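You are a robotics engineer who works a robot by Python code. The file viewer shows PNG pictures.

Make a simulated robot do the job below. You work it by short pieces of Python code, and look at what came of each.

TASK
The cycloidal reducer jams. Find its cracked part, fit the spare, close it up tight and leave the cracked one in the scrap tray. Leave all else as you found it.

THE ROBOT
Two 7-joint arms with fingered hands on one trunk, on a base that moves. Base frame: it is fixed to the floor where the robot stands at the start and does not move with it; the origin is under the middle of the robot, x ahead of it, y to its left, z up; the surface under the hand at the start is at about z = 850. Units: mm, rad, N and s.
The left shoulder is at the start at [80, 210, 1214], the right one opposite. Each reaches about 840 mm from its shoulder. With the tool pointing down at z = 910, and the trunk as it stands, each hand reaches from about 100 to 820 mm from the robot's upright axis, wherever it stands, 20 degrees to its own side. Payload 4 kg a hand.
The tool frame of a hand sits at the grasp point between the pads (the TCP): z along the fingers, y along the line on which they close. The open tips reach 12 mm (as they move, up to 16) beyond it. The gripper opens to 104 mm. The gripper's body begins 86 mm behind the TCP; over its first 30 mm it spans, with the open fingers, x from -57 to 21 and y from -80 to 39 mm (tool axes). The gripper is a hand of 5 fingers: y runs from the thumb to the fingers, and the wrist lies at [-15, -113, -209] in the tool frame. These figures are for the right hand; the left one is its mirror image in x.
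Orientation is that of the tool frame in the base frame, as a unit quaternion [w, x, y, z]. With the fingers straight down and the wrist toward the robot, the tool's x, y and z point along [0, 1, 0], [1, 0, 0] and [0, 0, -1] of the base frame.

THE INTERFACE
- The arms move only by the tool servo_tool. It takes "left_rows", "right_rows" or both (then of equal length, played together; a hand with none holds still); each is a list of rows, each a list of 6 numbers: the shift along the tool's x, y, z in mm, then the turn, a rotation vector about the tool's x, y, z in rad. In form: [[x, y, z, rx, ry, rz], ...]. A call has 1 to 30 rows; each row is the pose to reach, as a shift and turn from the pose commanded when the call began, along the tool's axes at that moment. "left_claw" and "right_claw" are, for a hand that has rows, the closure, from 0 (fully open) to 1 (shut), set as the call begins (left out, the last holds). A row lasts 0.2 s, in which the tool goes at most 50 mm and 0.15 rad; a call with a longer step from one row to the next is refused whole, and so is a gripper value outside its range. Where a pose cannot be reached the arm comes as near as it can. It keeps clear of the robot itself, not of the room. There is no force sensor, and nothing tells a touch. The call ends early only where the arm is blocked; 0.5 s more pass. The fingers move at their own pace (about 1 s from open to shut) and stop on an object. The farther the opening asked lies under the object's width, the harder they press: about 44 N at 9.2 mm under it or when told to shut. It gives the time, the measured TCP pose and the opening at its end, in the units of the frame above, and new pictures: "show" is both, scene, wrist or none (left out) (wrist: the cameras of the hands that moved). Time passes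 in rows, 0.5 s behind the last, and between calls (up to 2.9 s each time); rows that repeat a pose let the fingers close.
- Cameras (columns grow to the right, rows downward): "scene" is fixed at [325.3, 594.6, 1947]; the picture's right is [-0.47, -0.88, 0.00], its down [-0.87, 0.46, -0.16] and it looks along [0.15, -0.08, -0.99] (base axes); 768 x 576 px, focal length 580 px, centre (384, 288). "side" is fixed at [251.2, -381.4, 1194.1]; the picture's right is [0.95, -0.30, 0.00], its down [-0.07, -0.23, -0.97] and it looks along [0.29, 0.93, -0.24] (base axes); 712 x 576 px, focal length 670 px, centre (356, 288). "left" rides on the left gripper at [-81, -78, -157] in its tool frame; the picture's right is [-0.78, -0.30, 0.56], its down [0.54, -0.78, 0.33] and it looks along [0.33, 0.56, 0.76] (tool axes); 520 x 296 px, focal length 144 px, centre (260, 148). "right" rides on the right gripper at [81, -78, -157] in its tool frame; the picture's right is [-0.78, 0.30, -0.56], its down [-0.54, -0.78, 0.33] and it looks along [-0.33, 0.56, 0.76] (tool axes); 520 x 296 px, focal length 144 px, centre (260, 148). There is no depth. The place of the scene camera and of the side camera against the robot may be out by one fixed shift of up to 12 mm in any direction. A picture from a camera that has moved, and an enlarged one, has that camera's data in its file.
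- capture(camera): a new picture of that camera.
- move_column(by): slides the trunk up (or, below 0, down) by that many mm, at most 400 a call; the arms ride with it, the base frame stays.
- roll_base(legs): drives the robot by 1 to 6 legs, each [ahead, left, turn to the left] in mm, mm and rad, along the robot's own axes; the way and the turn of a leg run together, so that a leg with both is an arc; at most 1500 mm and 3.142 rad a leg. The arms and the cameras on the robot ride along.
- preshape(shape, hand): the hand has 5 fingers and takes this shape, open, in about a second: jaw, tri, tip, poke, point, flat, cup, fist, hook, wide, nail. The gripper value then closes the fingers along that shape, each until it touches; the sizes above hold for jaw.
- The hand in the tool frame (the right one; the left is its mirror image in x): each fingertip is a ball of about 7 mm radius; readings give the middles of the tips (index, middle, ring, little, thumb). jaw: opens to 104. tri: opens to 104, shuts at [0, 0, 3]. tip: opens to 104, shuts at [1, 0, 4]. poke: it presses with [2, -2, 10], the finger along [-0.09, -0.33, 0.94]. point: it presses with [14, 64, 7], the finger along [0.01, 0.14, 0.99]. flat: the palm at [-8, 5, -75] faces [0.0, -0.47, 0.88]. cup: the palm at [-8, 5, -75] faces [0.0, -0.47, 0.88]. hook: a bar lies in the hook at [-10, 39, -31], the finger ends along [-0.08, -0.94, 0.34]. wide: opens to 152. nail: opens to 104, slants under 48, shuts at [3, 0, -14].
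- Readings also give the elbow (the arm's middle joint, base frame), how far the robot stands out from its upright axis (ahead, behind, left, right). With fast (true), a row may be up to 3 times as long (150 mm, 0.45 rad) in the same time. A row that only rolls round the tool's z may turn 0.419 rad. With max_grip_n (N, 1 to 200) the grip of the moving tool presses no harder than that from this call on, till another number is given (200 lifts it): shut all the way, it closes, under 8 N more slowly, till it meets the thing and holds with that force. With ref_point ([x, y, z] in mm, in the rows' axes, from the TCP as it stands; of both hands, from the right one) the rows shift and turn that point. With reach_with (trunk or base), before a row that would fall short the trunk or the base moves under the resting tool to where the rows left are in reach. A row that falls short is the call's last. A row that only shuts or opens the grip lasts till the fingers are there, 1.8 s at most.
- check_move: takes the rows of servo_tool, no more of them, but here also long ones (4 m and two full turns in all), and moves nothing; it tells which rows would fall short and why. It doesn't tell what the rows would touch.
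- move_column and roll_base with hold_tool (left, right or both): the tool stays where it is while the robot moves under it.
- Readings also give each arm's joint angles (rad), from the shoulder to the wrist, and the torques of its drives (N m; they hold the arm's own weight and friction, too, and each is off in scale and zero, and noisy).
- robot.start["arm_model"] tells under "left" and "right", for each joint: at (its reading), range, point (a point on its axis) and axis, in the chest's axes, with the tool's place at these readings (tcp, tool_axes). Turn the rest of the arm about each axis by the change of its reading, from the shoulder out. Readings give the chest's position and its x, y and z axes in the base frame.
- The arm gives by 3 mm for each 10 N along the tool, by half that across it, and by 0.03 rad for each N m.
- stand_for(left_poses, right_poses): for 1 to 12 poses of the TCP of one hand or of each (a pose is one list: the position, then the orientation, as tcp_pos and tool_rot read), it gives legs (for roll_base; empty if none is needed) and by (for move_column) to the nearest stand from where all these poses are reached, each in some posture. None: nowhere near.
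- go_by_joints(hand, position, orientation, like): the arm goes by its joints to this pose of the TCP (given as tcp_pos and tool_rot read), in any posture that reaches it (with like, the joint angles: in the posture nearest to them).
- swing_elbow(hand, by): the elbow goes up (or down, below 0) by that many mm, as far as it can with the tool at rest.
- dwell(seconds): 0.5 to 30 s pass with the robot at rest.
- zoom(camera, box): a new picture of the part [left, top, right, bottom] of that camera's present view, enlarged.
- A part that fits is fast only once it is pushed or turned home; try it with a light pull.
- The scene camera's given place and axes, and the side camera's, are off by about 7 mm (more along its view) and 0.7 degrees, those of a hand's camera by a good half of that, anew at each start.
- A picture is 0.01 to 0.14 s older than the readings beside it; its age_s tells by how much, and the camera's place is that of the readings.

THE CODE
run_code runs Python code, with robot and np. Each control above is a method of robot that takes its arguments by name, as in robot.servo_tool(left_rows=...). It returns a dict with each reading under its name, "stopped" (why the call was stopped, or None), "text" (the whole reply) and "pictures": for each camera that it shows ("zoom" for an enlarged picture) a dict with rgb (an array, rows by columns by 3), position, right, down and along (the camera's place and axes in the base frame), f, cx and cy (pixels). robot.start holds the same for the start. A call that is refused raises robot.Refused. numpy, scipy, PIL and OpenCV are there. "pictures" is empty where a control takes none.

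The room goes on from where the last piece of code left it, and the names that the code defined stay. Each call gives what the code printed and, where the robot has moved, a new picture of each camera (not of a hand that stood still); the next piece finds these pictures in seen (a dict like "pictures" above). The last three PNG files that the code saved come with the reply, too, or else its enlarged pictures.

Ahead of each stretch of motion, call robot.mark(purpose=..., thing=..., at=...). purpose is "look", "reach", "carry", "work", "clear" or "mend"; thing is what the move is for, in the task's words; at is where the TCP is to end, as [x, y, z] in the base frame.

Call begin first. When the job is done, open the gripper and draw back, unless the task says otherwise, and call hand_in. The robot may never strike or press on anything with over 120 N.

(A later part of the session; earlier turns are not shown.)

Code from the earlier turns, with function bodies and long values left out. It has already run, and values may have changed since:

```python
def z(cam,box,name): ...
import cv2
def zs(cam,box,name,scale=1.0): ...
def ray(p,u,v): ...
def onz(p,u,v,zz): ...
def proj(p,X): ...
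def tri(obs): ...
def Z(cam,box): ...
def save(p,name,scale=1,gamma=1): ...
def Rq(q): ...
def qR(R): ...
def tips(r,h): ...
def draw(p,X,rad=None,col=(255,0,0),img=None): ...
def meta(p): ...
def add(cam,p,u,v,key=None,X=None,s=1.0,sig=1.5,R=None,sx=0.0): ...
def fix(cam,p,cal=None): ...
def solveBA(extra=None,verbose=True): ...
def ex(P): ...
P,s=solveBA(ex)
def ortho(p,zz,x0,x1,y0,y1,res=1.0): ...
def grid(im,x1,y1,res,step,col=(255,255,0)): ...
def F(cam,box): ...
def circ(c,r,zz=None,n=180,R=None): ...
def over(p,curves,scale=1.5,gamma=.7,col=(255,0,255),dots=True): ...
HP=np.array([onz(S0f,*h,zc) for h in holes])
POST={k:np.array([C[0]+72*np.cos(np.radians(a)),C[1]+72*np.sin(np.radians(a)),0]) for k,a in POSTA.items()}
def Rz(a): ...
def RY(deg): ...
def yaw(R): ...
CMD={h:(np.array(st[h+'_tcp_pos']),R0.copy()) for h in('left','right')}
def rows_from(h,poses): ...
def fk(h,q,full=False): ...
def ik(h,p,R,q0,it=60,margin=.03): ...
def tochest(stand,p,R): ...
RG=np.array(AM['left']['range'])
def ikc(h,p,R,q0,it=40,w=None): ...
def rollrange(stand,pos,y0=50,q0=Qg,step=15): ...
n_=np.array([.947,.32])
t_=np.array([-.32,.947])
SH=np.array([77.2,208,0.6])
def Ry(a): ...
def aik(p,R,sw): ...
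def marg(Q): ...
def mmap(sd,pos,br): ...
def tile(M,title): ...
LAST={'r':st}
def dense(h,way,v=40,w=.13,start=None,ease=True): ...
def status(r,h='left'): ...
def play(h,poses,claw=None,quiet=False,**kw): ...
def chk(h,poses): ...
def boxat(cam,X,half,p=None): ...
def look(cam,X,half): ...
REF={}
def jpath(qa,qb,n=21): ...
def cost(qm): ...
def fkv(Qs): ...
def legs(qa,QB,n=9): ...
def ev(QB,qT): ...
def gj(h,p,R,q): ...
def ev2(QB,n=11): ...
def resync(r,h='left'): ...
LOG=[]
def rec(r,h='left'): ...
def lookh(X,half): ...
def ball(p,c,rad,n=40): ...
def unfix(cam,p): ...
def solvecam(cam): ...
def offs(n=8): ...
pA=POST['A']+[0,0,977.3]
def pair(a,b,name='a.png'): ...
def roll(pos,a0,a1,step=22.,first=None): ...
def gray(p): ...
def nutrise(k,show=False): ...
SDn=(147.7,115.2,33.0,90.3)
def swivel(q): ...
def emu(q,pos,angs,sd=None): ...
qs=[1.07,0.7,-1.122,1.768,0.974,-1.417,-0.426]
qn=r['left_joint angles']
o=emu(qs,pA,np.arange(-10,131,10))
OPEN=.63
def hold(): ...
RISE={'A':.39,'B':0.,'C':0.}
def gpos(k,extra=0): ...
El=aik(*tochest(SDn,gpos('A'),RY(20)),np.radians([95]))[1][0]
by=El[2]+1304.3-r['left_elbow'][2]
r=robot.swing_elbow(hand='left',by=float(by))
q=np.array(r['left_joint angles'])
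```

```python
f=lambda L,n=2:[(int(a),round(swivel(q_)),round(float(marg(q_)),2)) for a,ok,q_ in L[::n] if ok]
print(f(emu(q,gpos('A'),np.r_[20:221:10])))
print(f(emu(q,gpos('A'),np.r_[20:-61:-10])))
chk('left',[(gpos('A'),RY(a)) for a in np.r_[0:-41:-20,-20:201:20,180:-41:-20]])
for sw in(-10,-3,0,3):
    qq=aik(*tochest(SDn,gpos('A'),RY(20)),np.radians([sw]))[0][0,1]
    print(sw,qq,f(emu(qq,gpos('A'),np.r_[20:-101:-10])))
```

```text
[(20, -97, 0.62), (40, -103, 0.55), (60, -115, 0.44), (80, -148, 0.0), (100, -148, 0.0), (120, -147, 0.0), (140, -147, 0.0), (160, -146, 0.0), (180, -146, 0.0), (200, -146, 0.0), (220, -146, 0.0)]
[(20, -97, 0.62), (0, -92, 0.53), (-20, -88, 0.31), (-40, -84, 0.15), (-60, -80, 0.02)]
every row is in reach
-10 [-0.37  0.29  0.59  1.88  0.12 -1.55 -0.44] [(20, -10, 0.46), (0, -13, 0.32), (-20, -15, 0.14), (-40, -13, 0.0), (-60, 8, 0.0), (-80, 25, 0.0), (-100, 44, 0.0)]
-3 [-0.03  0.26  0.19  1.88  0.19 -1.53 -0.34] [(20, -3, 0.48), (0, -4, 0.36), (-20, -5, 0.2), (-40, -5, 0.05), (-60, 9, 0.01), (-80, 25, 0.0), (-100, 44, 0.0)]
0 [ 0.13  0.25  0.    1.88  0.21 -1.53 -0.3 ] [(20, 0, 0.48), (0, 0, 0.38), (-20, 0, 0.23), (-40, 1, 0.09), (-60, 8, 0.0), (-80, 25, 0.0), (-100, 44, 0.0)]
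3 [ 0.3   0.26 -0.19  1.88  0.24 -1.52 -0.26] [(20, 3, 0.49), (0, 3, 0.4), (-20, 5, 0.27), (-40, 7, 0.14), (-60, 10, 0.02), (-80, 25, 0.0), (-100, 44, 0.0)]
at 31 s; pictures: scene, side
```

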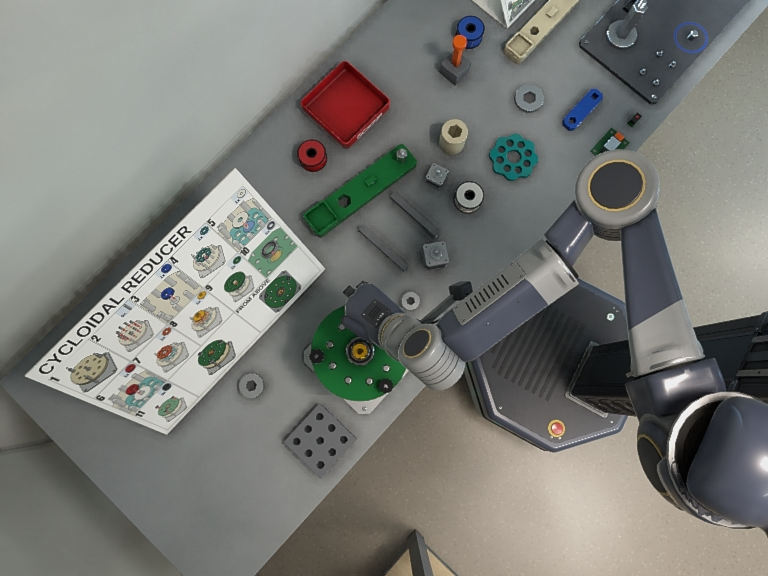

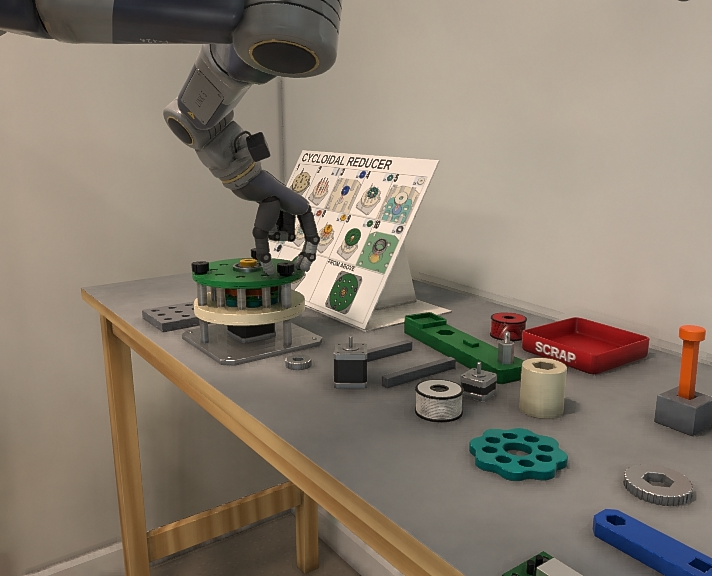

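```python
robot.mark(purpose='mend',thing='elbow posture for the thumb nut',at=list(map(float,gpos('A'))))
r=robot.swing_elbow(hand='left',by=-275.);q=np.array(r['left_joint angles']);print(q,swivel(q),r['left_elbow'])
r=play('left',roll(gpos('A'),20,-70),claw=.58);q=np.array(r['left_joint angles']);print(q,swivel(q),r['left_elbow'])
if swivel(q)>5:
    El=aik(*tochest(SDn,gpos('A'),RY(-70)),np.radians([92]))[1][0];by=El[2]+1304.3-r['left_elbow'][2];print(by)
    r=robot.swing_elbow(hand='left',by=float(by));LAST['r']=r;q=np.array(r['left_joint angles']);print(q,swivel(q),r['left_elbow'],r['chest position']);status(r)
    print(f(emu(q,gpos('A'),np.r_[-70:-131:-10,-120:91:10])))
```

```text
[-0.46  0.31  0.69  1.89  0.09 -1.55 -0.46] -11.9039319772464 [174.8, 330.3, 1013.8]
t=36.4 left tcp [438.9 549.4 977.5] yaw -69.7 err [ 1.91 -1.35 -0.39] rot err deg [0.11 0.02 0.28] w 42.4 stopped None
[ 0.47  0.73 -0.4   1.23  0.97 -2.01 -1.58] 15.74561115602291 [186.4, 498.7, 1067.8]
184.4265101223707
[ 0.86  1.41 -1.77  1.24  2.14 -1.27 -1.57] 93.82129524587185 [118.2, 632.5, 1259.6] [148.3, 115.7, 1301.9]
t=38.6 left tcp [438.  549.8 977.6] yaw -69.6 err [ 1.01 -0.95 -0.29] rot err deg [0.11 0.02 0.39] w 42.4 stopped None
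[(-70, 94, 0.72), (-90, 95, 0.51), (-110, 97, 0.33), (-130, 99, 0.21), (-110, 96, 0.33), (-90, 94, 0.5), (-70, 93, 0.72), (-50, 95, 0.75), (-30, 100, 0.66), (-10, 116, 0.45), (10, 114, 0.45), (30, 101, 0.57), (50, 94, 0.64), (70, 88, 0.47), (90, 83, 0.23)]
at 39 s; pictures: scene, left, side
```

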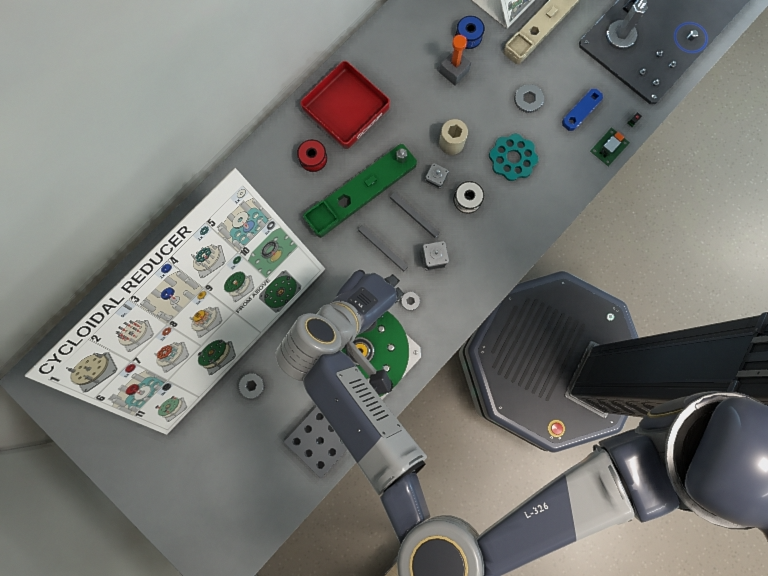

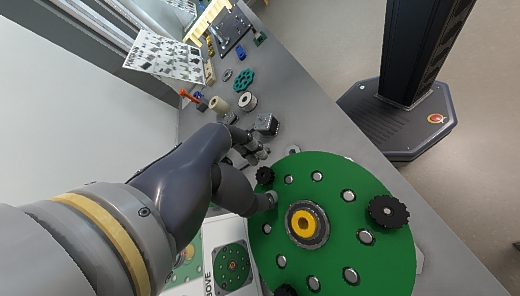

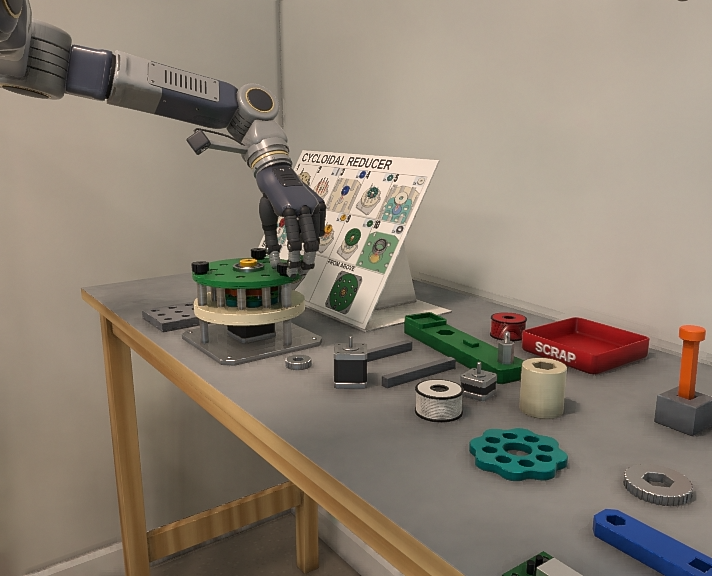

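```python
def adjust(d,h='left'): CMD[h]=(CMD[h][0]+np.array(d,float),CMD[h][1])
adjust([1.4,-.9,-.4]);LOG.clear()
robot.mark(purpose='work',thing='thumb nut of the reducer',at=list(map(float,gpos('A'))))
def rollz(p0,p1,a0,a1,step=22.):
    L=roll(p0,a0,a1,step);n=len(L)
    return [(np.array(p0)+(np.array(p1)-p0)*(i+1)/n,R) for i,(_,R) in enumerate(L)]
r=play('left',rollz(CMD['left'][0],gpos('A'),-70,-130),claw=OPEN);rec(r)
r=play('left',hold()+rollz(gpos('A'),gpos('A',1.2),-130,90),claw=1,max_grip_n=14);rec(r)
q=np.array(r['left_joint angles']);print(q,swivel(q),r['left_fingertips'])
d=look('side',POST['A']+[0,0,972],24);hcam=lookh(POST['A']+[0,0,975],36)
print(nutrise('A'))
pair(over(d,[circ(POST['A'],12,979.7,40)],1),over(hcam,[P['nA'][None]]+[h_[None] for h_ in HP],1.5))
```

```text
t=39.9 left tcp [435.9 552.3 978.9] yaw -130.1 err [-1.09  1.55  1.01] rot err deg [-0.29 -0.14 -0.13] w 39.2 stopped None
t=44.2 left tcp [437.3 549.4 979.9] yaw 90.1 err [ 0.31 -1.35  0.81] rot err deg [-0.   -0.11  0.11] w 18.1 stopped None
[ 0.68  1.08 -1.6   1.74  0.48 -1.9   1.94] 68.64246392447298 [[-8.2, 13.6, 5.0], [9.0, 14.0, 2.3], [25.4, -4.5, -64.6], [37.3, -5.6, -71.1], [-1.4, -16.8, 2.7]]
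(5.27, 0.46, -4)
at 44 s; pictures: scene, left, side, a.png
```

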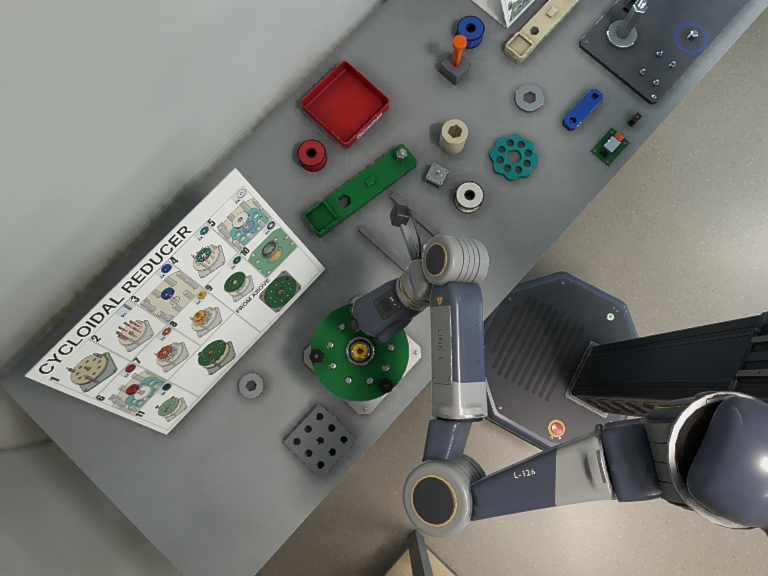

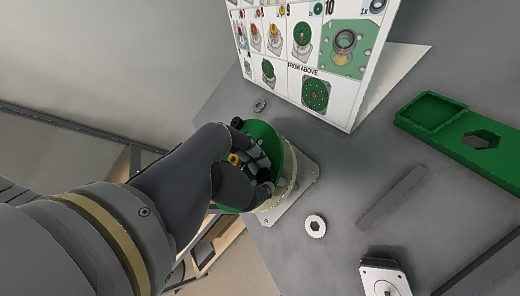

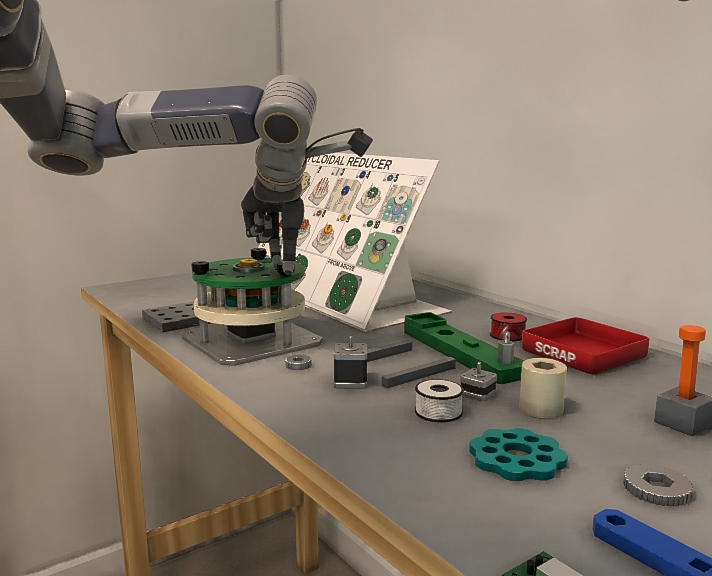

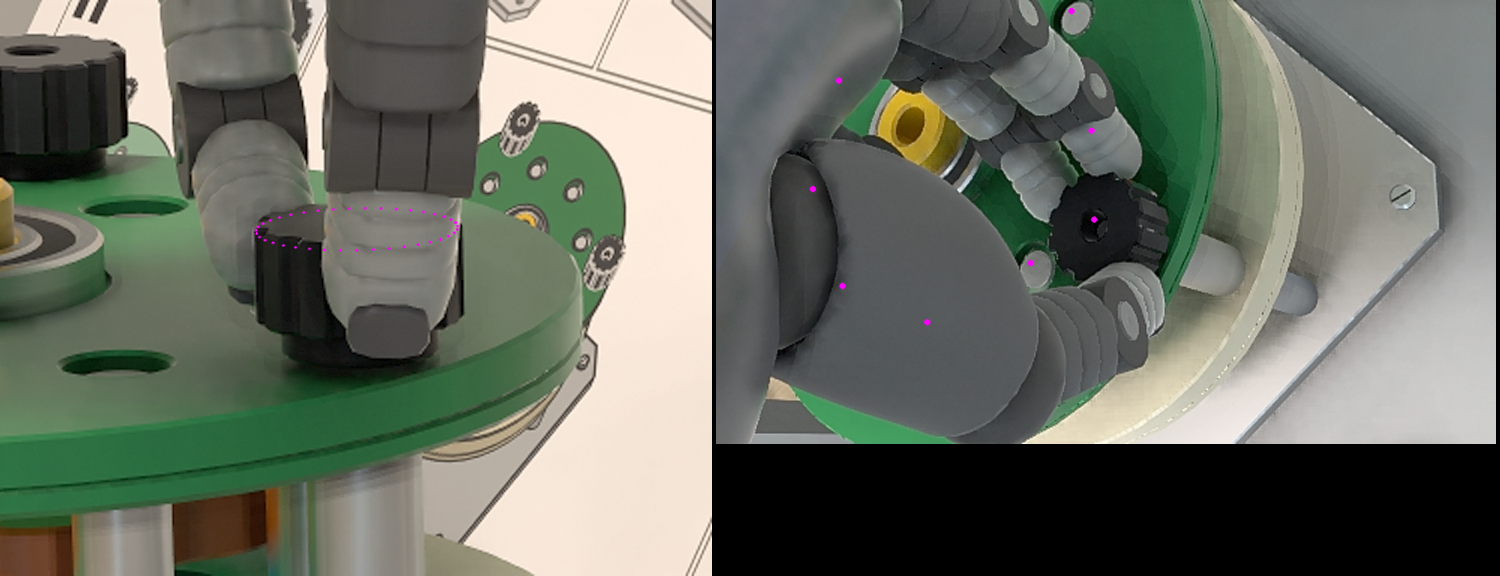

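```python
def nutmask(p):
    g=p['rgb'].astype(np.float32);mx=g.max(2);return np.clip((62-mx)/20,0,1)*(np.abs(g[...,1]-g[...,0])<10)
def rise2(k,band=(-11.3,-6.5),cur=None):
    ref=REF['d'+k];cur=cur or look('side',POST[k]+[0,0,972],24)
    u,v=proj(ref,POST[k]+[0,0,972]);sc=(proj(ref,POST[k]+[0,0,972])-proj(ref,POST[k]+[0,0,973]))[1]
    u0,u1=int(u+band[0]*sc),int(u+band[1]*sc)
    a=nutmask(ref)[:,u0:u1].mean(1);b=nutmask(cur)[:,u0:u1].mean(1)
    v0,v1=int(v-9*sc),int(v+10*sc);S=np.arange(-8,130)
    e=np.array([((a[v0:v1]-b[v0-s:v1-s])**2).mean() for s in S]);i=int(np.argmin(e));s=S[i]
    if 0<i<len(S)-1: s=s+.5*(e[i-1]-e[i+1])/(e[i-1]-2*e[i]+e[i+1])
    return round(float(s/sc),2),round(float(e[i]),3),cur
print(rise2('A',cur=d)[:2])
RISE['A']=1.0
def unscrew(k,n,a0=-135,a1=87,force=14,band=(-11.3,-6.5),bias=.8):
    for i in range(n):
        a=yaw(CMD['left'][1])
        play('left',hold()+rollz(CMD['left'][0],gpos(k),a,a0),claw=OPEN,quiet=True)
        exp=(a1-a0)/360
        r=play('left',hold()+rollz(gpos(k),gpos(k,exp+bias),a0,a1),claw=1,max_grip_n=force,quiet=True)
        m,e,cur=rise2(k,band);q=np.array(r['left_joint angles'])
        print(f"t={r['t']} rise {m} (expected {RISE[k]+exp:.2f}, fit {e}) swivel {swivel(q):.0f} margin {marg(q):.2f} w {r['left_width']} err",np.array(r['left_tcp_pos'])-CMD['left'][0],r['chest position'][2])
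        odd=abs(m-RISE[k]-exp)>.33;RISE[k]=m if abs(m-RISE[k]-exp)<1.5 else RISE[k]+exp
        if odd or marg(q)<.03: break
    save(over(cur,[circ(POST[k],12,979.7+RISE[k],40)],1)[60:460,130:590],'a.png');return r
r=unscrew('A',4)
```

```text
(4.08, 0.048)
t=52.7 rise 4.88 (expected 1.62, fit 0.046) swivel 77 margin 0.19 w 17.5 err [-0.39 -0.15  0.08] 1302.4
at 53 s; pictures: scene, left, side, a.png
```

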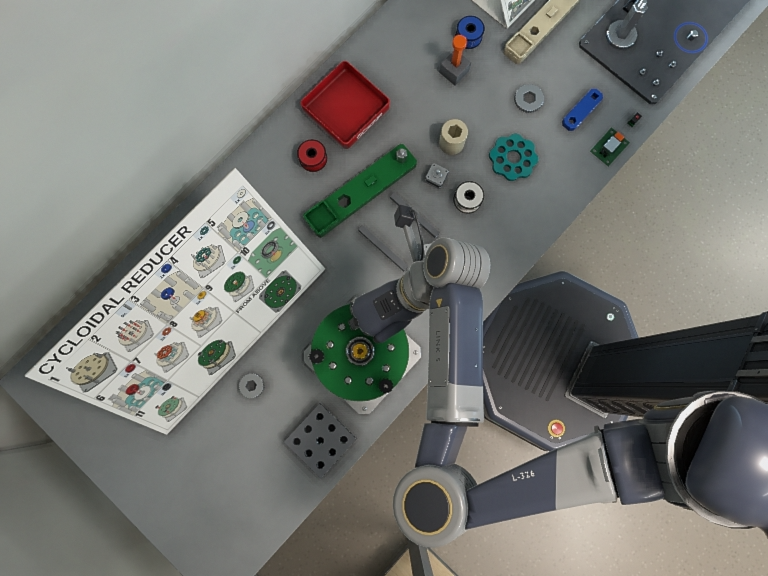

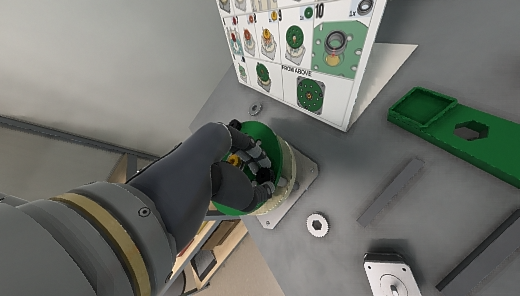

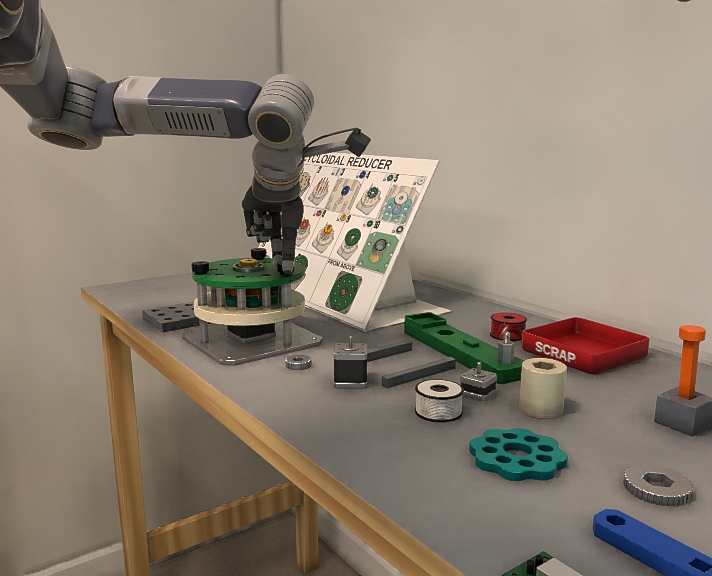

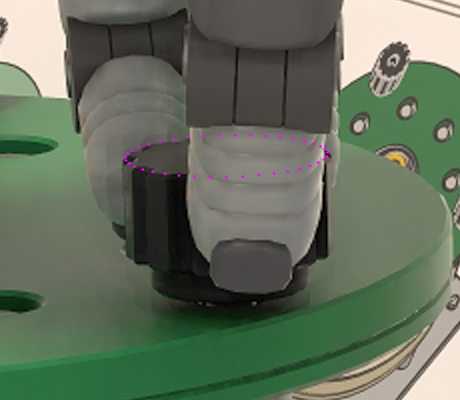

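```python
def edgev(p,k,band,zlo,zhi):
    u,v=proj(p,POST[k]+[0,0,972]);sc=(proj(p,POST[k]+[0,0,972])-proj(p,POST[k]+[0,0,973]))[1]
    u0,u1=int(u+band[0]*sc),int(u+band[1]*sc);g=p['rgb'][:,u0:u1].astype(float).mean(1)
    gr=g[:,1]-(g[:,0]+g[:,2])/2
    v0,v1=int(v+(972-zhi)*sc),int(v+(972-zlo)*sc);dg=np.gradient(cv2.GaussianBlur(gr[:,None],(1,0),0,sigmaY=1.2)[:,0])
    i=v0+int(np.argmax(dg[v0:v1]));i=i+.5*(dg[i-1]-dg[i+1])/(dg[i-1]-2*dg[i]+dg[i+1])
    return 972-(i-v)/sc,dg[int(round(i))]
def rise2(k,band=(-11,-9.3),cur=None):
    cur=cur or look('side',POST[k]+[0,0,972],24)
    z0,_=edgev(REF['d'+k],k,band,964,969);z1,s=edgev(cur,k,band,z0+RISE[k]-1.5,z0+RISE[k]+3.5)
    return round(float(z1-z0),2),round(float(s),1),cur
print(RISE,rise2('A',cur=d)[:2],rise2('A')[:2],rise2('A',(-8.3,-6))[:2])
save(np.zeros((8,8,3),np.uint8),'a.png')
```

```text
{'A': 1.6166666666666667, 'B': 0.0, 'C': 0.0} (0.97, 1.9) (1.46, 1.2) (1.22, 1.1)
at 53 s; pictures: a.png
```

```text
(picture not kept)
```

```python
RISE['A']=1.55
def unscrew(k,n,a0=-135,a1=87,force=14,band=(-11,-9.3),bias=1.0):
    for i in range(n):
        a=yaw(CMD['left'][1])
        play('left',hold()+rollz(CMD['left'][0],gpos(k),a,a0),claw=OPEN,quiet=True)
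        exp=(a1-a0)/360
        r=play('left',hold()+rollz(gpos(k),gpos(k,exp+bias),a0,a1),claw=1,max_grip_n=force,quiet=True)
        m,e,cur=rise2(k,band);q=np.array(r['left_joint angles'])
        print(f"t={r['t']} rise {m} (expected {RISE[k]+exp:.2f}, edge {e}) swivel {swivel(q):.0f} margin {marg(q):.2f} w {r['left_width']} err",np.array(r['left_tcp_pos'])-CMD['left'][0],r['chest position'][2])
        odd=abs(m-RISE[k]-exp)>.4;RISE[k]=RISE[k]+exp if odd else (m+RISE[k]+exp)/2
        if odd or marg(q)<.03: break
    save(over(cur,[circ(POST[k],12,979.7+RISE[k],40)],1)[60:460,130:590],'a.png');return r
r=unscrew('A',5)
```

```text
t=61.7 rise 2.0 (expected 2.17, edge 1.4) swivel 80 margin 0.21 w 16.5 err [ 1.21 -0.05 -0.67] 1305.2
t=71.0 rise 2.82 (expected 2.70, edge 1.8) swivel 68 margin 0.13 w 16.6 err [ 3.81 -0.15  0.3 ] 1305.0
t=79.2 rise 2.18 (expected 3.38, edge 0.9) swivel 69 margin 0.13 w 15.9 err [ 0.81 -1.25  0.62] 1302.8
at 79 s; pictures: scene, side, a.png
```

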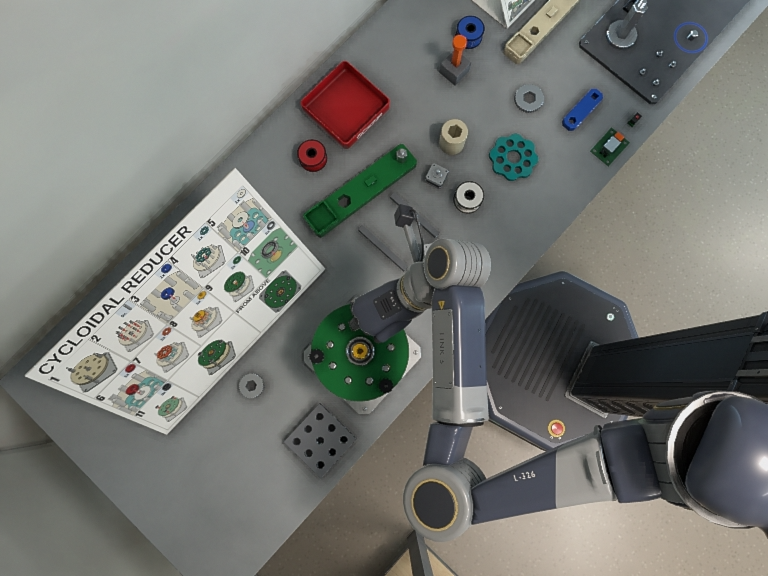

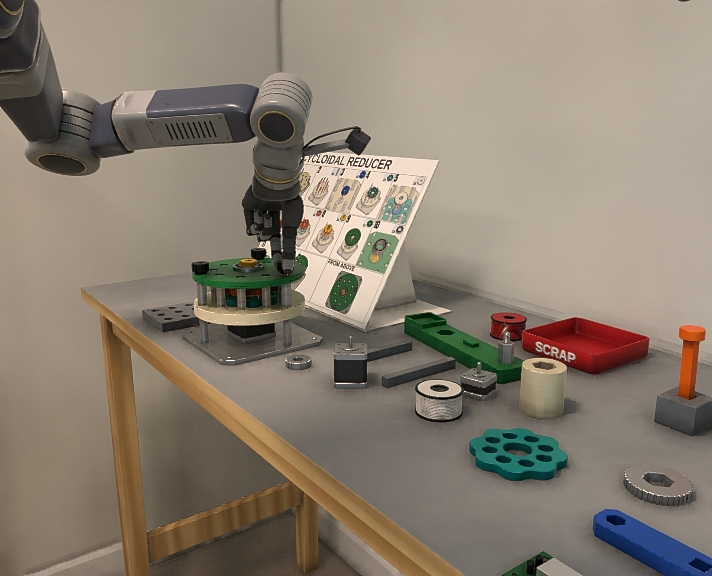

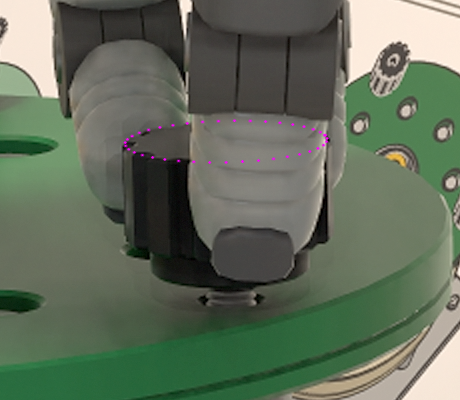

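```python
def edget(p,k,band,zlo,zhi):
    u,v=proj(p,POST[k]+[0,0,972]);sc=(proj(p,POST[k]+[0,0,972])-proj(p,POST[k]+[0,0,973]))[1]
    u0,u1=int(u+band[0]*sc),int(u+band[1]*sc);g=np.log(gray(p)[:,u0:u1].mean(1)+5)
    v0,v1=int(v+(972-zhi)*sc),int(v+(972-zlo)*sc);dg=-np.gradient(cv2.GaussianBlur(g[:,None],(1,0),0,sigmaY=1.5)[:,0])
    i=v0+int(np.argmax(dg[v0:v1]));i=i+np.clip(.5*(dg[i-1]-dg[i+1])/(dg[i-1]-2*dg[i]+dg[i+1]),-1,1)
    return 972-(i-v)/sc,dg[int(round(i))]*10
def rise2(k,band=(-8.5,-5.5),cur=None):
    cur=cur or look('side',POST[k]+[0,0,972],24)
    z0,_=edget(REF['d'+k],k,band,976,979);z1,s=edget(cur,k,band,z0+RISE[k]-1.2,z0+RISE[k]+2.6)
    return round(float(z1-z0),2),round(float(s),1),cur
print(RISE,rise2('A')[:2])
r=unscrew('A',5,band=(-8.5,-5.5))
```

```text
{'A': 3.3766666666666665, 'B': 0.0, 'C': 0.0} (3.69, 2.5)
t=87.9 rise 4.6 (expected 3.99, edge 2.6) swivel 76 margin 0.18 w 15.7 err [ 1.01 -0.15  0.81] 1305.7
at 88 s; pictures: scene, side, a.png
```

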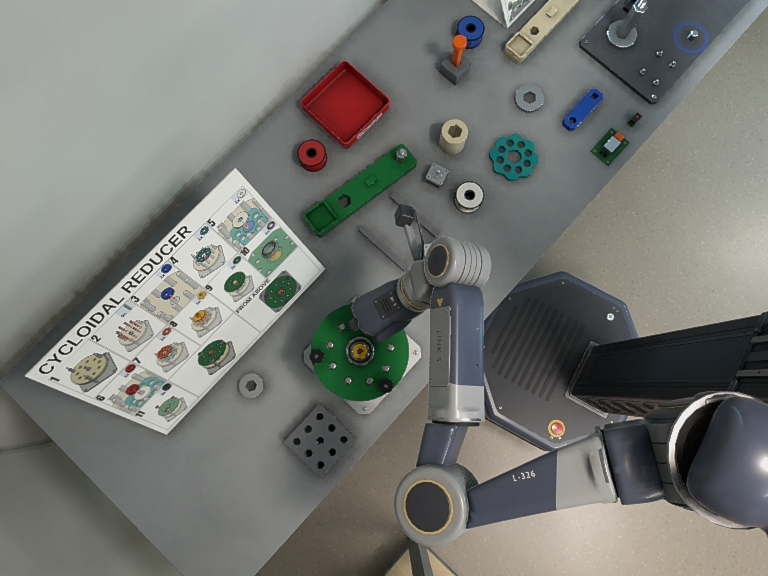

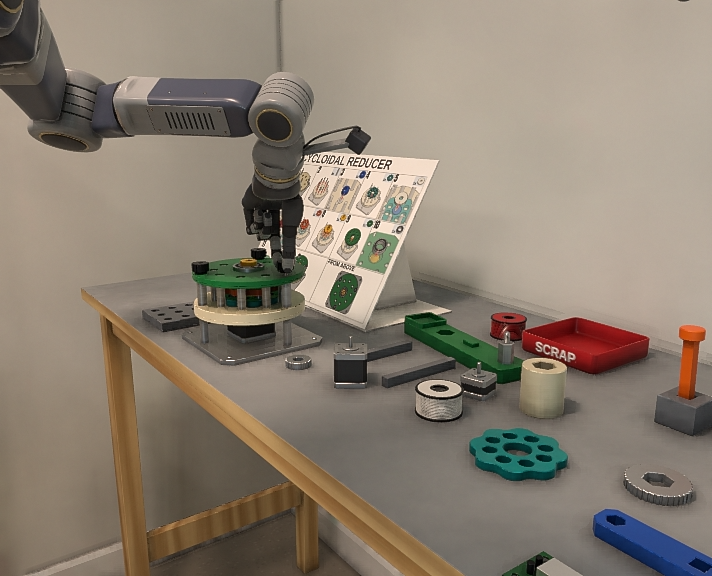

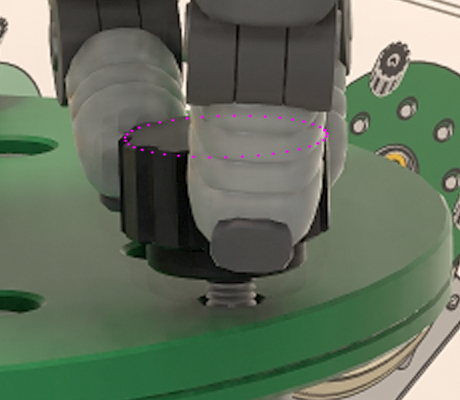

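```python
robot.mark(purpose='work',thing='thumb nut of the reducer',at=list(map(float,CMD['left'][0]+[0,0,3])))
r=play('left',[(CMD['left'][0]+[0,0,1.5],CMD['left'][1]),(CMD['left'][0]+[0,0,3],CMD['left'][1])])
RISE['A']=6.5;m,e,cur=rise2('A');print(m,e)
save(over(cur,[circ(POST['A'],12,979.7+m,40)],1)[60:460,130:590],'a.png')
```

```text
t=88.8 left tcp [436.7 550.9 985.5] yaw 87.0 err [-0.29  0.15  0.01] rot err deg [-0.   -0.11  0.02] w 15.4 stopped None
7.07 2.1
at 89 s; pictures: scene, side, a.png
```

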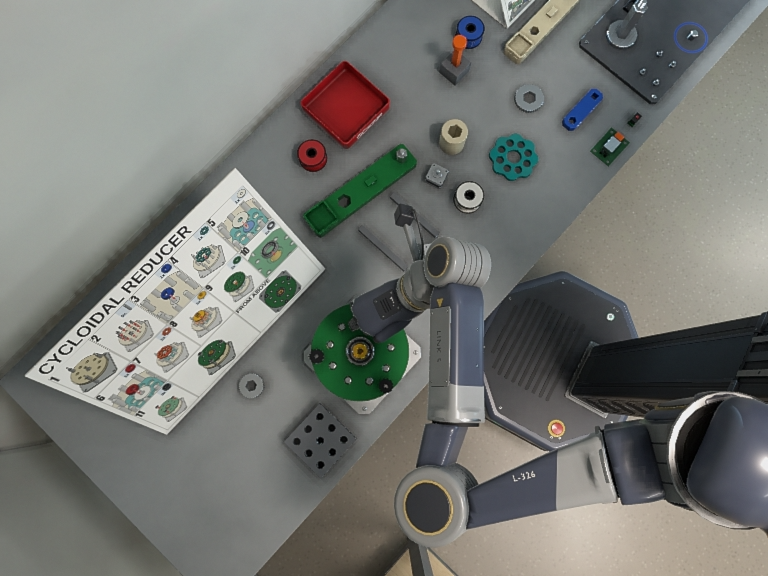

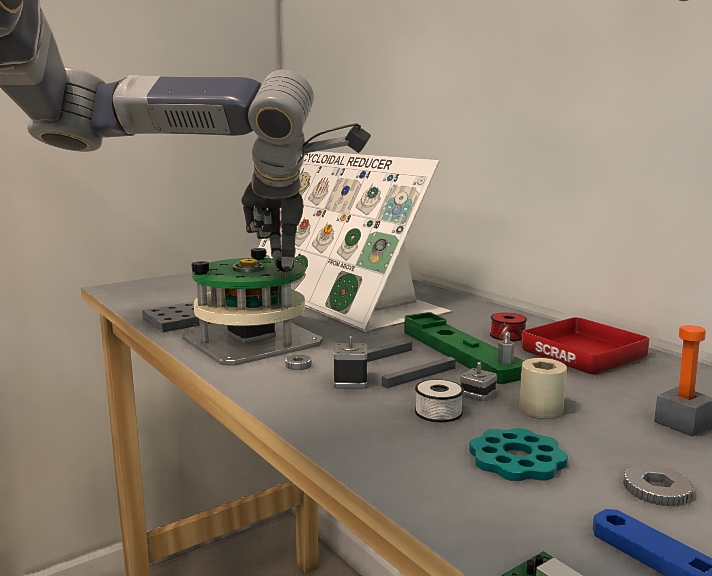

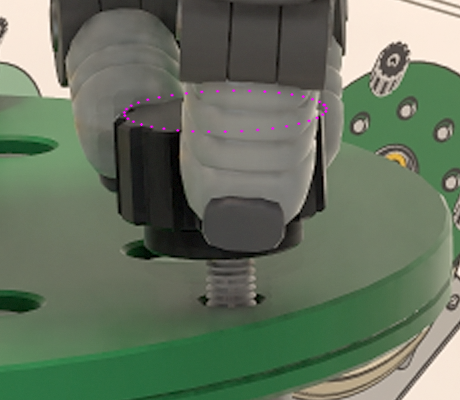

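```python
def stand_now():
    r=LAST['r'];c=r['chest position'];return (c[0],c[1],np.degrees(r['robot x, y, heading'][2]),c[2]-1214)
def emup(poses,q=None,show=True,sd=None):
    q=np.array(LAST['r']['left_joint angles'] if q is None else q,float);sd=sd or stand_now();out=[]
    for p,R in poses:
        q,ok=ik('left',*tochest(sd,p,R),q,it=15,margin=0.0);out.append((ok,float(marg(q)),swivel(q),q.copy(),int(np.argmin(np.minimum(q-RG[:,0],RG[:,1]-q)))+1))
    if show:
        i=int(np.argmin([o[1] for o in out]))
        print('rows',len(out),'ok',all(o[0] for o in out),'min margin %.2f (joint %d, row %d)'%(out[i][1],out[i][4],i),'swivel',[int(o[2]) for o in out[::max(1,len(out)//8)]],'end',q,int(out[-1][2]))
    return q
def nt(n,t,z=0): return np.r_[n*n_+t*t_,z]
PARK={'A':nt(490,315),'B':nt(490,272),'C':nt(490,229)}
pk=PARK['A'];p0=CMD['left'][0]
way=dense('left',[(p0+[0,0,14],RY(87)),(p0+[-15,-30,28],RY(70)),(pk+[0,0,985],RY(25)),(pk+[0,0,880],RY(19)),(pk+[0,0,864.4],RY(19))],v=[7,25,40,40,9],w=.14)
qe=emup(way)
way2=dense('left',[(pk+[0,0,900],RY(19)),(pk+[-15,10,1005],RY(-10)),(POST['B']+[0,0,1005],RY(-60))],start=way[-1])
qe=emup(way2,qe)
qe=emup(roll(gpos('B'),-60,-130)+roll(gpos('B'),-130,85),qe)
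```

```text
rows 16 ok True min margin 0.16 (joint 6, row 1) swivel [75, 76, 78, 81, 85, 91, 91, 91] end [ 1.18  1.13 -2.4   1.98  0.04 -0.84  1.37] 91
rows 13 ok True min margin 0.00 (joint 3, row 7) swivel [92, 98, 107, 117, 127, 138, 146, 150, 149, 150, 149, 149, 149] end [ 0.93  1.98 -2.56  1.46 -0.02  1.    0.96] 149
rows 16 ok True min margin 0.00 (joint 3, row 0) swivel [147, 146, 146, 146, 146, 144, 127, 105] end [ 1.08  1.5  -2.06  2.06  0.67 -1.48  2.11] 101
at 89 s; pictures: none, as the robot has not moved
```

```python
for ya in(45,55,70):
    print('yaw',ya)
    way=dense('left',[(p0+[0,0,14],RY(87)),(p0+[-15,-30,28],RY(80)),(pk+[0,0,985],RY(ya)),(pk+[0,0,880],RY(ya)),(pk+[0,0,864.4],RY(ya))],v=[7,25,40,40,9],w=.14)
    qe=emup(way)
    way2=dense('left',[(pk+[0,0,900],RY(ya)),(pk+[-15,10,1005],RY(ya)),(POST['B']+[0,0,1005],RY(ya-30)),(POST['B']+[0,0,1000],RY(-60))],start=way[-1])
    qe=emup(way2,qe)
    qe=emup(roll(gpos('B'),-60,-130)+roll(gpos('B'),-130,85),qe)
    qe=emup(roll(gpos('B'),85,-130)+roll(gpos('B'),-130,85),qe)
```

```text
yaw 45
rows 14 ok True min margin 0.12 (joint 6, row 3) swivel [75, 75, 75, 75, 76, 78, 80, 82, 84, 84, 84, 84, 84, 84] end [ 0.98  1.07 -2.37  1.98  0.05 -1.28  1.85] 84
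rows 19 ok True min margin 0.00 (joint 3, row 9) swivel [84, 86, 95, 114, 143, 148, 149, 149, 149, 148] end [ 0.93  1.96 -2.56  1.46 -0.02  0.99  0.96] 148
rows 16 ok True min margin 0.00 (joint 3, row 0) swivel [147, 146, 146, 146, 146, 144, 127, 105] end [ 1.08  1.5  -2.06  2.06  0.67 -1.48  2.11] 101
rows 22 ok True min margin 0.00 (joint 3, row 4) swivel [105, 124, 147, 142, 141, 141, 140, 141, 141, 133, 115] end [ 1.    1.64 -2.15  2.06  0.75 -1.38  2.23] 112
yaw 55
rows 12 ok True min margin 0.13 (joint 6, row 3) swivel [75, 75, 75, 75, 76, 78, 79, 80, 81, 81, 81, 81] end [ 0.89  1.04 -2.33  1.96  0.11 -1.43  2.  ] 81
rows 20 ok True min margin 0.00 (joint 3, row 10) swivel [81, 81, 90, 107, 126, 150, 150, 149, 149, 148] end [ 0.93  1.96 -2.56  1.46 -0.02  0.99  0.96] 148
rows 16 ok True min margin 0.00 (joint 3, row 0) swivel [147, 146, 146, 146, 146, 144, 127, 105] end [ 1.08  1.5  -2.06  2.06  0.67 -1.48  2.11] 101
rows 22 ok True min margin 0.00 (joint 3, row 4) swivel [105, 124, 147, 142, 141, 141, 140, 141, 141, 133, 115] end [ 1.    1.64 -2.15  2.06  0.75 -1.38  2.23] 112
yaw 70
rows 12 ok True min margin 0.11 (joint 6, row 5) swivel [75, 75, 75, 75, 75, 74, 74, 75, 76, 76, 76, 76] end [ 0.79  0.98 -2.24  1.91  0.21 -1.62  2.18] 76
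rows 23 ok True min margin 0.00 (joint 3, row 13) swivel [76, 75, 82, 95, 107, 118, 150, 148, 149, 149, 149, 148] end [ 0.93  1.96 -2.56  1.46 -0.02  0.99  0.96] 148
rows 16 ok True min margin 0.00 (joint 3, row 0) swivel [147, 146, 146, 146, 146, 144, 127, 105] end [ 1.08  1.5  -2.06  2.06  0.67 -1.48  2.11] 101
rows 22 ok True min margin 0.00 (joint 3, row 4) swivel [105, 124, 147, 142, 141, 141, 140, 141, 141, 133, 115] end [ 1.    1.64 -2.15  2.06  0.75 -1.38  2.23] 112
at 89 s; pictures: none, as the robot has not moved
```

```python
ya=55
way=dense('left',[(p0+[0,0,14],RY(87)),(p0+[-15,-30,28],RY(80)),(pk+[0,0,985],RY(ya)),(pk+[0,0,880],RY(ya)),(pk+[0,0,864.4],RY(ya))],v=[7,25,40,40,9],w=.14)
for k in 'BC':
  for sw in(45,55,65):
    print(k,sw)
    qe=aik(*tochest(stand_now(),*way[-1]),np.radians([sw]))[0][0,1]
    way2=dense('left',[(pk+[0,0,900],RY(ya)),(pk+[-15,10,1005],RY(ya)),(POST[k]+[0,0,1005],RY(ya-30)),(POST[k]+[0,0,1000],RY(-60))],start=way[-1])
    qe=emup(way2,qe)
    a0,a1=(-125,85) if k=='B' else (-100,110)
    qe=emup(roll(gpos(k),-60,a0)+roll(gpos(k),a0,a1),qe)
    qe=emup(roll(gpos(k),a1,a0)+roll(gpos(k),a0,a1),qe)
```

```text
B 45
rows 20 ok True min margin 0.18 (joint 6, row 3) swivel [44, 41, 47, 62, 71, 75, 76, 76, 76, 77] end [ 1.3   1.25 -1.57  1.46  1.9  -1.48 -1.5 ] 77
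rows 15 ok True min margin 0.13 (joint 6, row 3) swivel [78, 81, 85, 87, 85, 81, 78, 76, 76, 77, 78, 70, 60, 50, 46] end [ 1.33  0.72 -1.66  2.06  0.1  -1.8   1.36] 46
rows 22 ok True min margin 0.19 (joint 1, row 2) swivel [50, 70, 89, 87, 90, 94, 89, 86, 92, 86, 64] end [ 1.29  0.92 -1.75  2.06  0.26 -1.76  1.56] 60
B 55
rows 20 ok True min margin 0.20 (joint 6, row 3) swivel [54, 53, 60, 75, 86, 91, 89, 87, 86, 86] end [ 1.3   1.35 -1.68  1.46  2.02 -1.38 -1.54] 86
rows 15 ok True min margin 0.19 (joint 6, row 3) swivel [87, 89, 92, 93, 92, 89, 86, 85, 86, 91, 96, 84, 72, 63, 59] end [ 1.3   0.9  -1.74  2.06  0.25 -1.77  1.54] 59
rows 22 ok True min margin 0.24 (joint 6, row 10) swivel [63, 84, 104, 95, 96, 99, 96, 94, 104, 95, 72] end [ 1.26  1.03 -1.81  2.06  0.35 -1.73  1.67] 68
B 65
rows 20 ok True min margin 0.24 (joint 4, row 3) swivel [64, 64, 72, 88, 102, 108, 101, 96, 94, 93] end [ 1.28  1.44 -1.78  1.46  2.12 -1.31 -1.58] 93
rows 15 ok True min margin 0.24 (joint 6, row 3) swivel [93, 95, 97, 98, 97, 95, 93, 92, 94, 102, 114, 94, 81, 71, 67] end [ 1.27  1.02 -1.8   2.06  0.34 -1.73  1.66] 67
rows 22 ok True min margin 0.26 (joint 6, row 10) swivel [71, 92, 109, 97, 98, 101, 98, 96, 107, 95, 72] end [ 1.26  1.03 -1.81  2.06  0.35 -1.73  1.67] 68
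C 45
rows 22 ok True min margin 0.18 (joint 6, row 3) swivel [44, 41, 44, 52, 59, 62, 63, 63, 64, 65, 67] end [ 0.85  1.25 -1.28  0.82  1.78 -1.63 -1.68] 67
rows 14 ok True min margin 0.09 (joint 6, row 2) swivel [69, 74, 77, 74, 69, 66, 65, 65, 67, 65, 61, 57, 54, 53] end [ 0.71  0.95 -1.26  1.42  0.25 -1.89  1.73] 53
rows 22 ok True min margin 0.11 (joint 6, row 10) swivel [54, 59, 70, 72, 76, 83, 76, 73, 81, 74, 67] end [ 0.75  1.08 -1.43  1.42  0.45 -1.84  1.86] 65
C 55
rows 22 ok True min margin 0.19 (joint 6, row 3) swivel [54, 53, 57, 66, 72, 75, 75, 73, 72, 73, 74] end [ 0.86  1.3  -1.4   0.82  1.9  -1.58 -1.69] 74
rows 14 ok True min margin 0.11 (joint 6, row 2) swivel [76, 81, 83, 80, 76, 73, 73, 76, 80, 79, 74, 70, 66, 65] end [ 0.75  1.07 -1.43  1.42  0.44 -1.84  1.86] 65
rows 22 ok True min margin 0.13 (joint 6, row 10) swivel [66, 73, 85, 81, 83, 90, 83, 81, 96, 90, 82] end [ 0.76  1.25 -1.63  1.42  0.68 -1.75  2.01] 80
C 65
rows 22 ok True min margin 0.23 (joint 6, row 3) swivel [64, 64, 69, 78, 85, 87, 85, 82, 80, 80, 80] end [ 0.86  1.34 -1.5   0.82  2.   -1.54 -1.71] 81
rows 14 ok True min margin 0.12 (joint 6, row 2) swivel [82, 86, 89, 86, 82, 80, 80, 85, 94, 93, 87, 83, 79, 77] end [ 0.76  1.21 -1.6   1.42  0.64 -1.77  1.98] 77
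rows 22 ok True min margin 0.14 (joint 6, row 10) swivel [79, 86, 100, 88, 88, 94, 88, 88, 110, 103, 95] end [ 0.73  1.39 -1.8   1.42  0.87 -1.65  2.11] 93
at 89 s; pictures: none, as the robot has not moved
```

```python
robot.mark(purpose='carry',thing='thumb nut of the reducer',at=list(map(float,pk+[0,0,864.4])))
way=dense('left',[(p0+[0,0,14],RY(87)),(p0+[-15,-30,28],RY(80)),(pk+[0,0,985],RY(ya)),(pk+[0,0,880],RY(ya)),(pk+[0,0,866.5],RY(ya))],v=[7,25,40,40,9],w=.14)
r=play('left',way)
d=look('side',pk+[0,0,862],24)
save(over(d,[circ(pk,9,850,40),circ(pk,12,868,40)],1),'a.png');print(r['left_fingertips'],swivel(np.array(r['left_joint angles'])))
```

```text
t=91.6 left tcp [363.5 454.6 867.4] yaw 55.1 err [ 0.27 -0.5   0.9 ] rot err deg [0.18 0.18 0.09] w 16.1 stopped None
[[-9.6, 12.6, 4.7], [9.0, 15.4, 2.5], [26.3, -3.7, -65.8], [36.9, -6.2, -71.3], [0.5, -17.4, 3.5]] 83.62038067729354
at 92 s; pictures: scene, left, side, a.png
```

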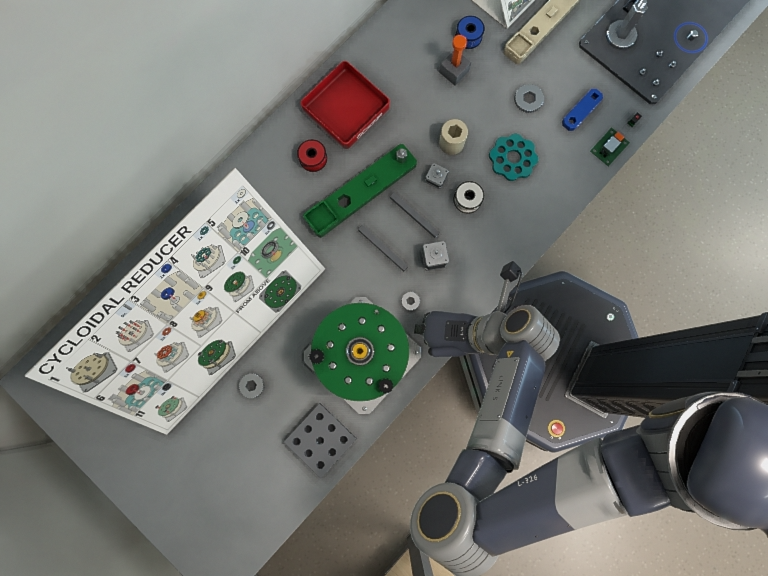

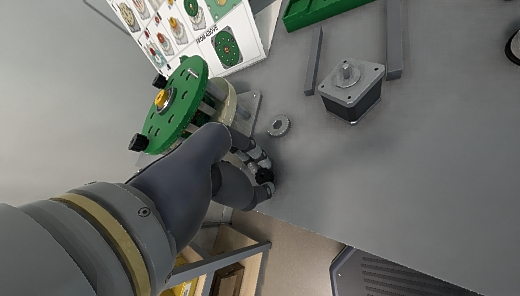

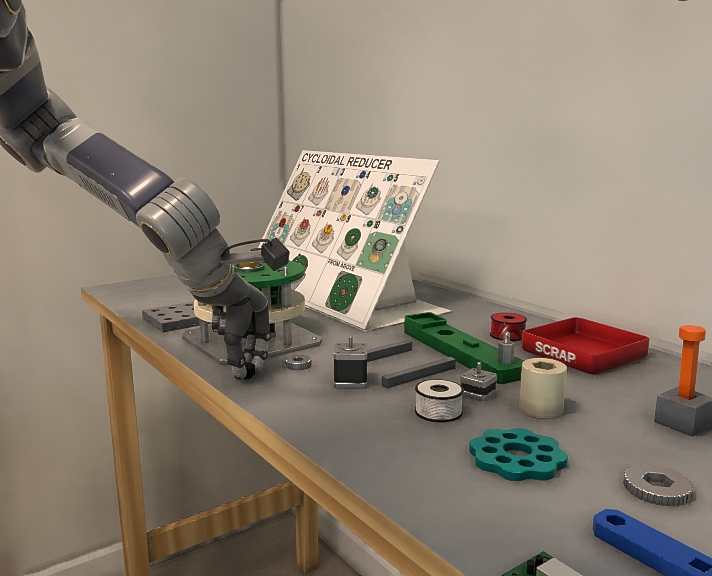

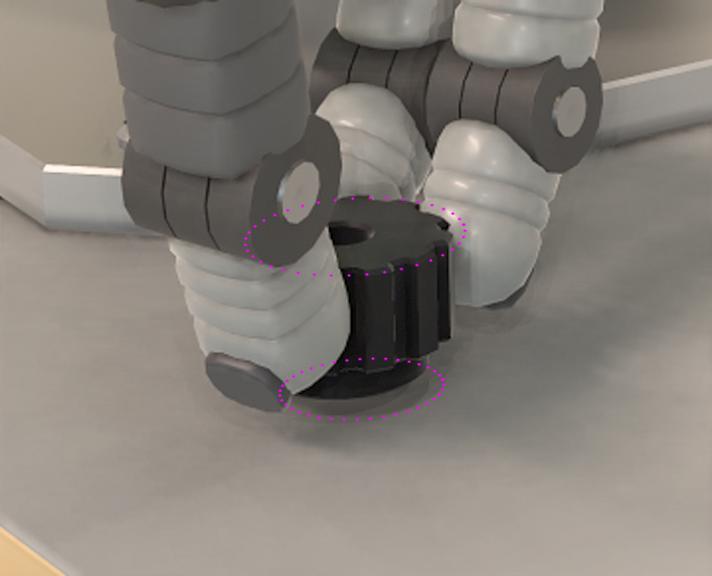

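```python
r=play('left',[(pk+[0,0,864.2],RY(ya))],quiet=True)
robot.mark(purpose='clear',thing='thumb nut of the reducer',at=list(map(float,pk+[0,0,900])))
r=play('left',hold()+dense('left',[(pk+[0,0,900],RY(ya))],v=18),claw=OPEN)
def setswivel(sw):
    r=LAST['r'];sd=stand_now();El=aik(*tochest(sd,*CMD['left']),np.radians([sw]))[1][0]
    by=El[2]+sd[3]+1214-r['left_elbow'][2]
    r=robot.swing_elbow(hand='left',by=float(by));LAST['r']=r;print('elbow by %.0f -> swivel %.0f'%(by,swivel(np.array(r['left_joint angles']))));return r
robot.mark(purpose='reach',thing='second thumb nut of the reducer',at=list(map(float,gpos('B'))))
r=setswivel(50)
way=dense('left',[(pk+[-15,0,1005],RY(ya)),(POST['B']+[0,0,1008],RY(ya-25))],w=.14)
way+=rollz(POST['B']+[0,0,1008],POST['B']+[0,0,1000],ya-25,-122)
way+=dense('left',[(gpos('B'),RY(-122))],v=10,start=way[-1])
emup(way)
r=play('left',way);print(r['left_joint angles'],r['left_elbow'])
hcam=lookh(POST['B']+[0,0,975],36);T=tips(r,'left')
save(over(hcam,[P['nB'][None]]+[h_[None] for h_ in HP]+[ball(hcam,t,7) for t in T[[0,1,4]]],1.5),'a.png')
```

```text
t=94.2 left tcp [363.  455.1 900.2] yaw 55.1 err [-0.23 -0.    0.2 ] rot err deg [0.03 0.11 0.09] w 37.2 stopped None
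elbow by -98 -> swivel 50
rows 20 ok True min margin 0.14 (joint 6, row 15) swivel [50, 47, 59, 72, 78, 84, 84, 89, 90, 90] end [ 0.9   1.37 -1.73  1.19  1.88 -1.83 -2.38] 90
t=99.7 left tcp [319.5 596.  977.9] yaw -121.9 err [-1.16  0.31  0.4 ] rot err deg [-0.41  0.24  0.09] w 37.2 stopped None
[0.915, 1.405, -1.766, 1.211, 1.925, -1.808, -2.379] [101.3, 629.9, 1258.9]
at 100 s; pictures: scene, left, side, a.png
```

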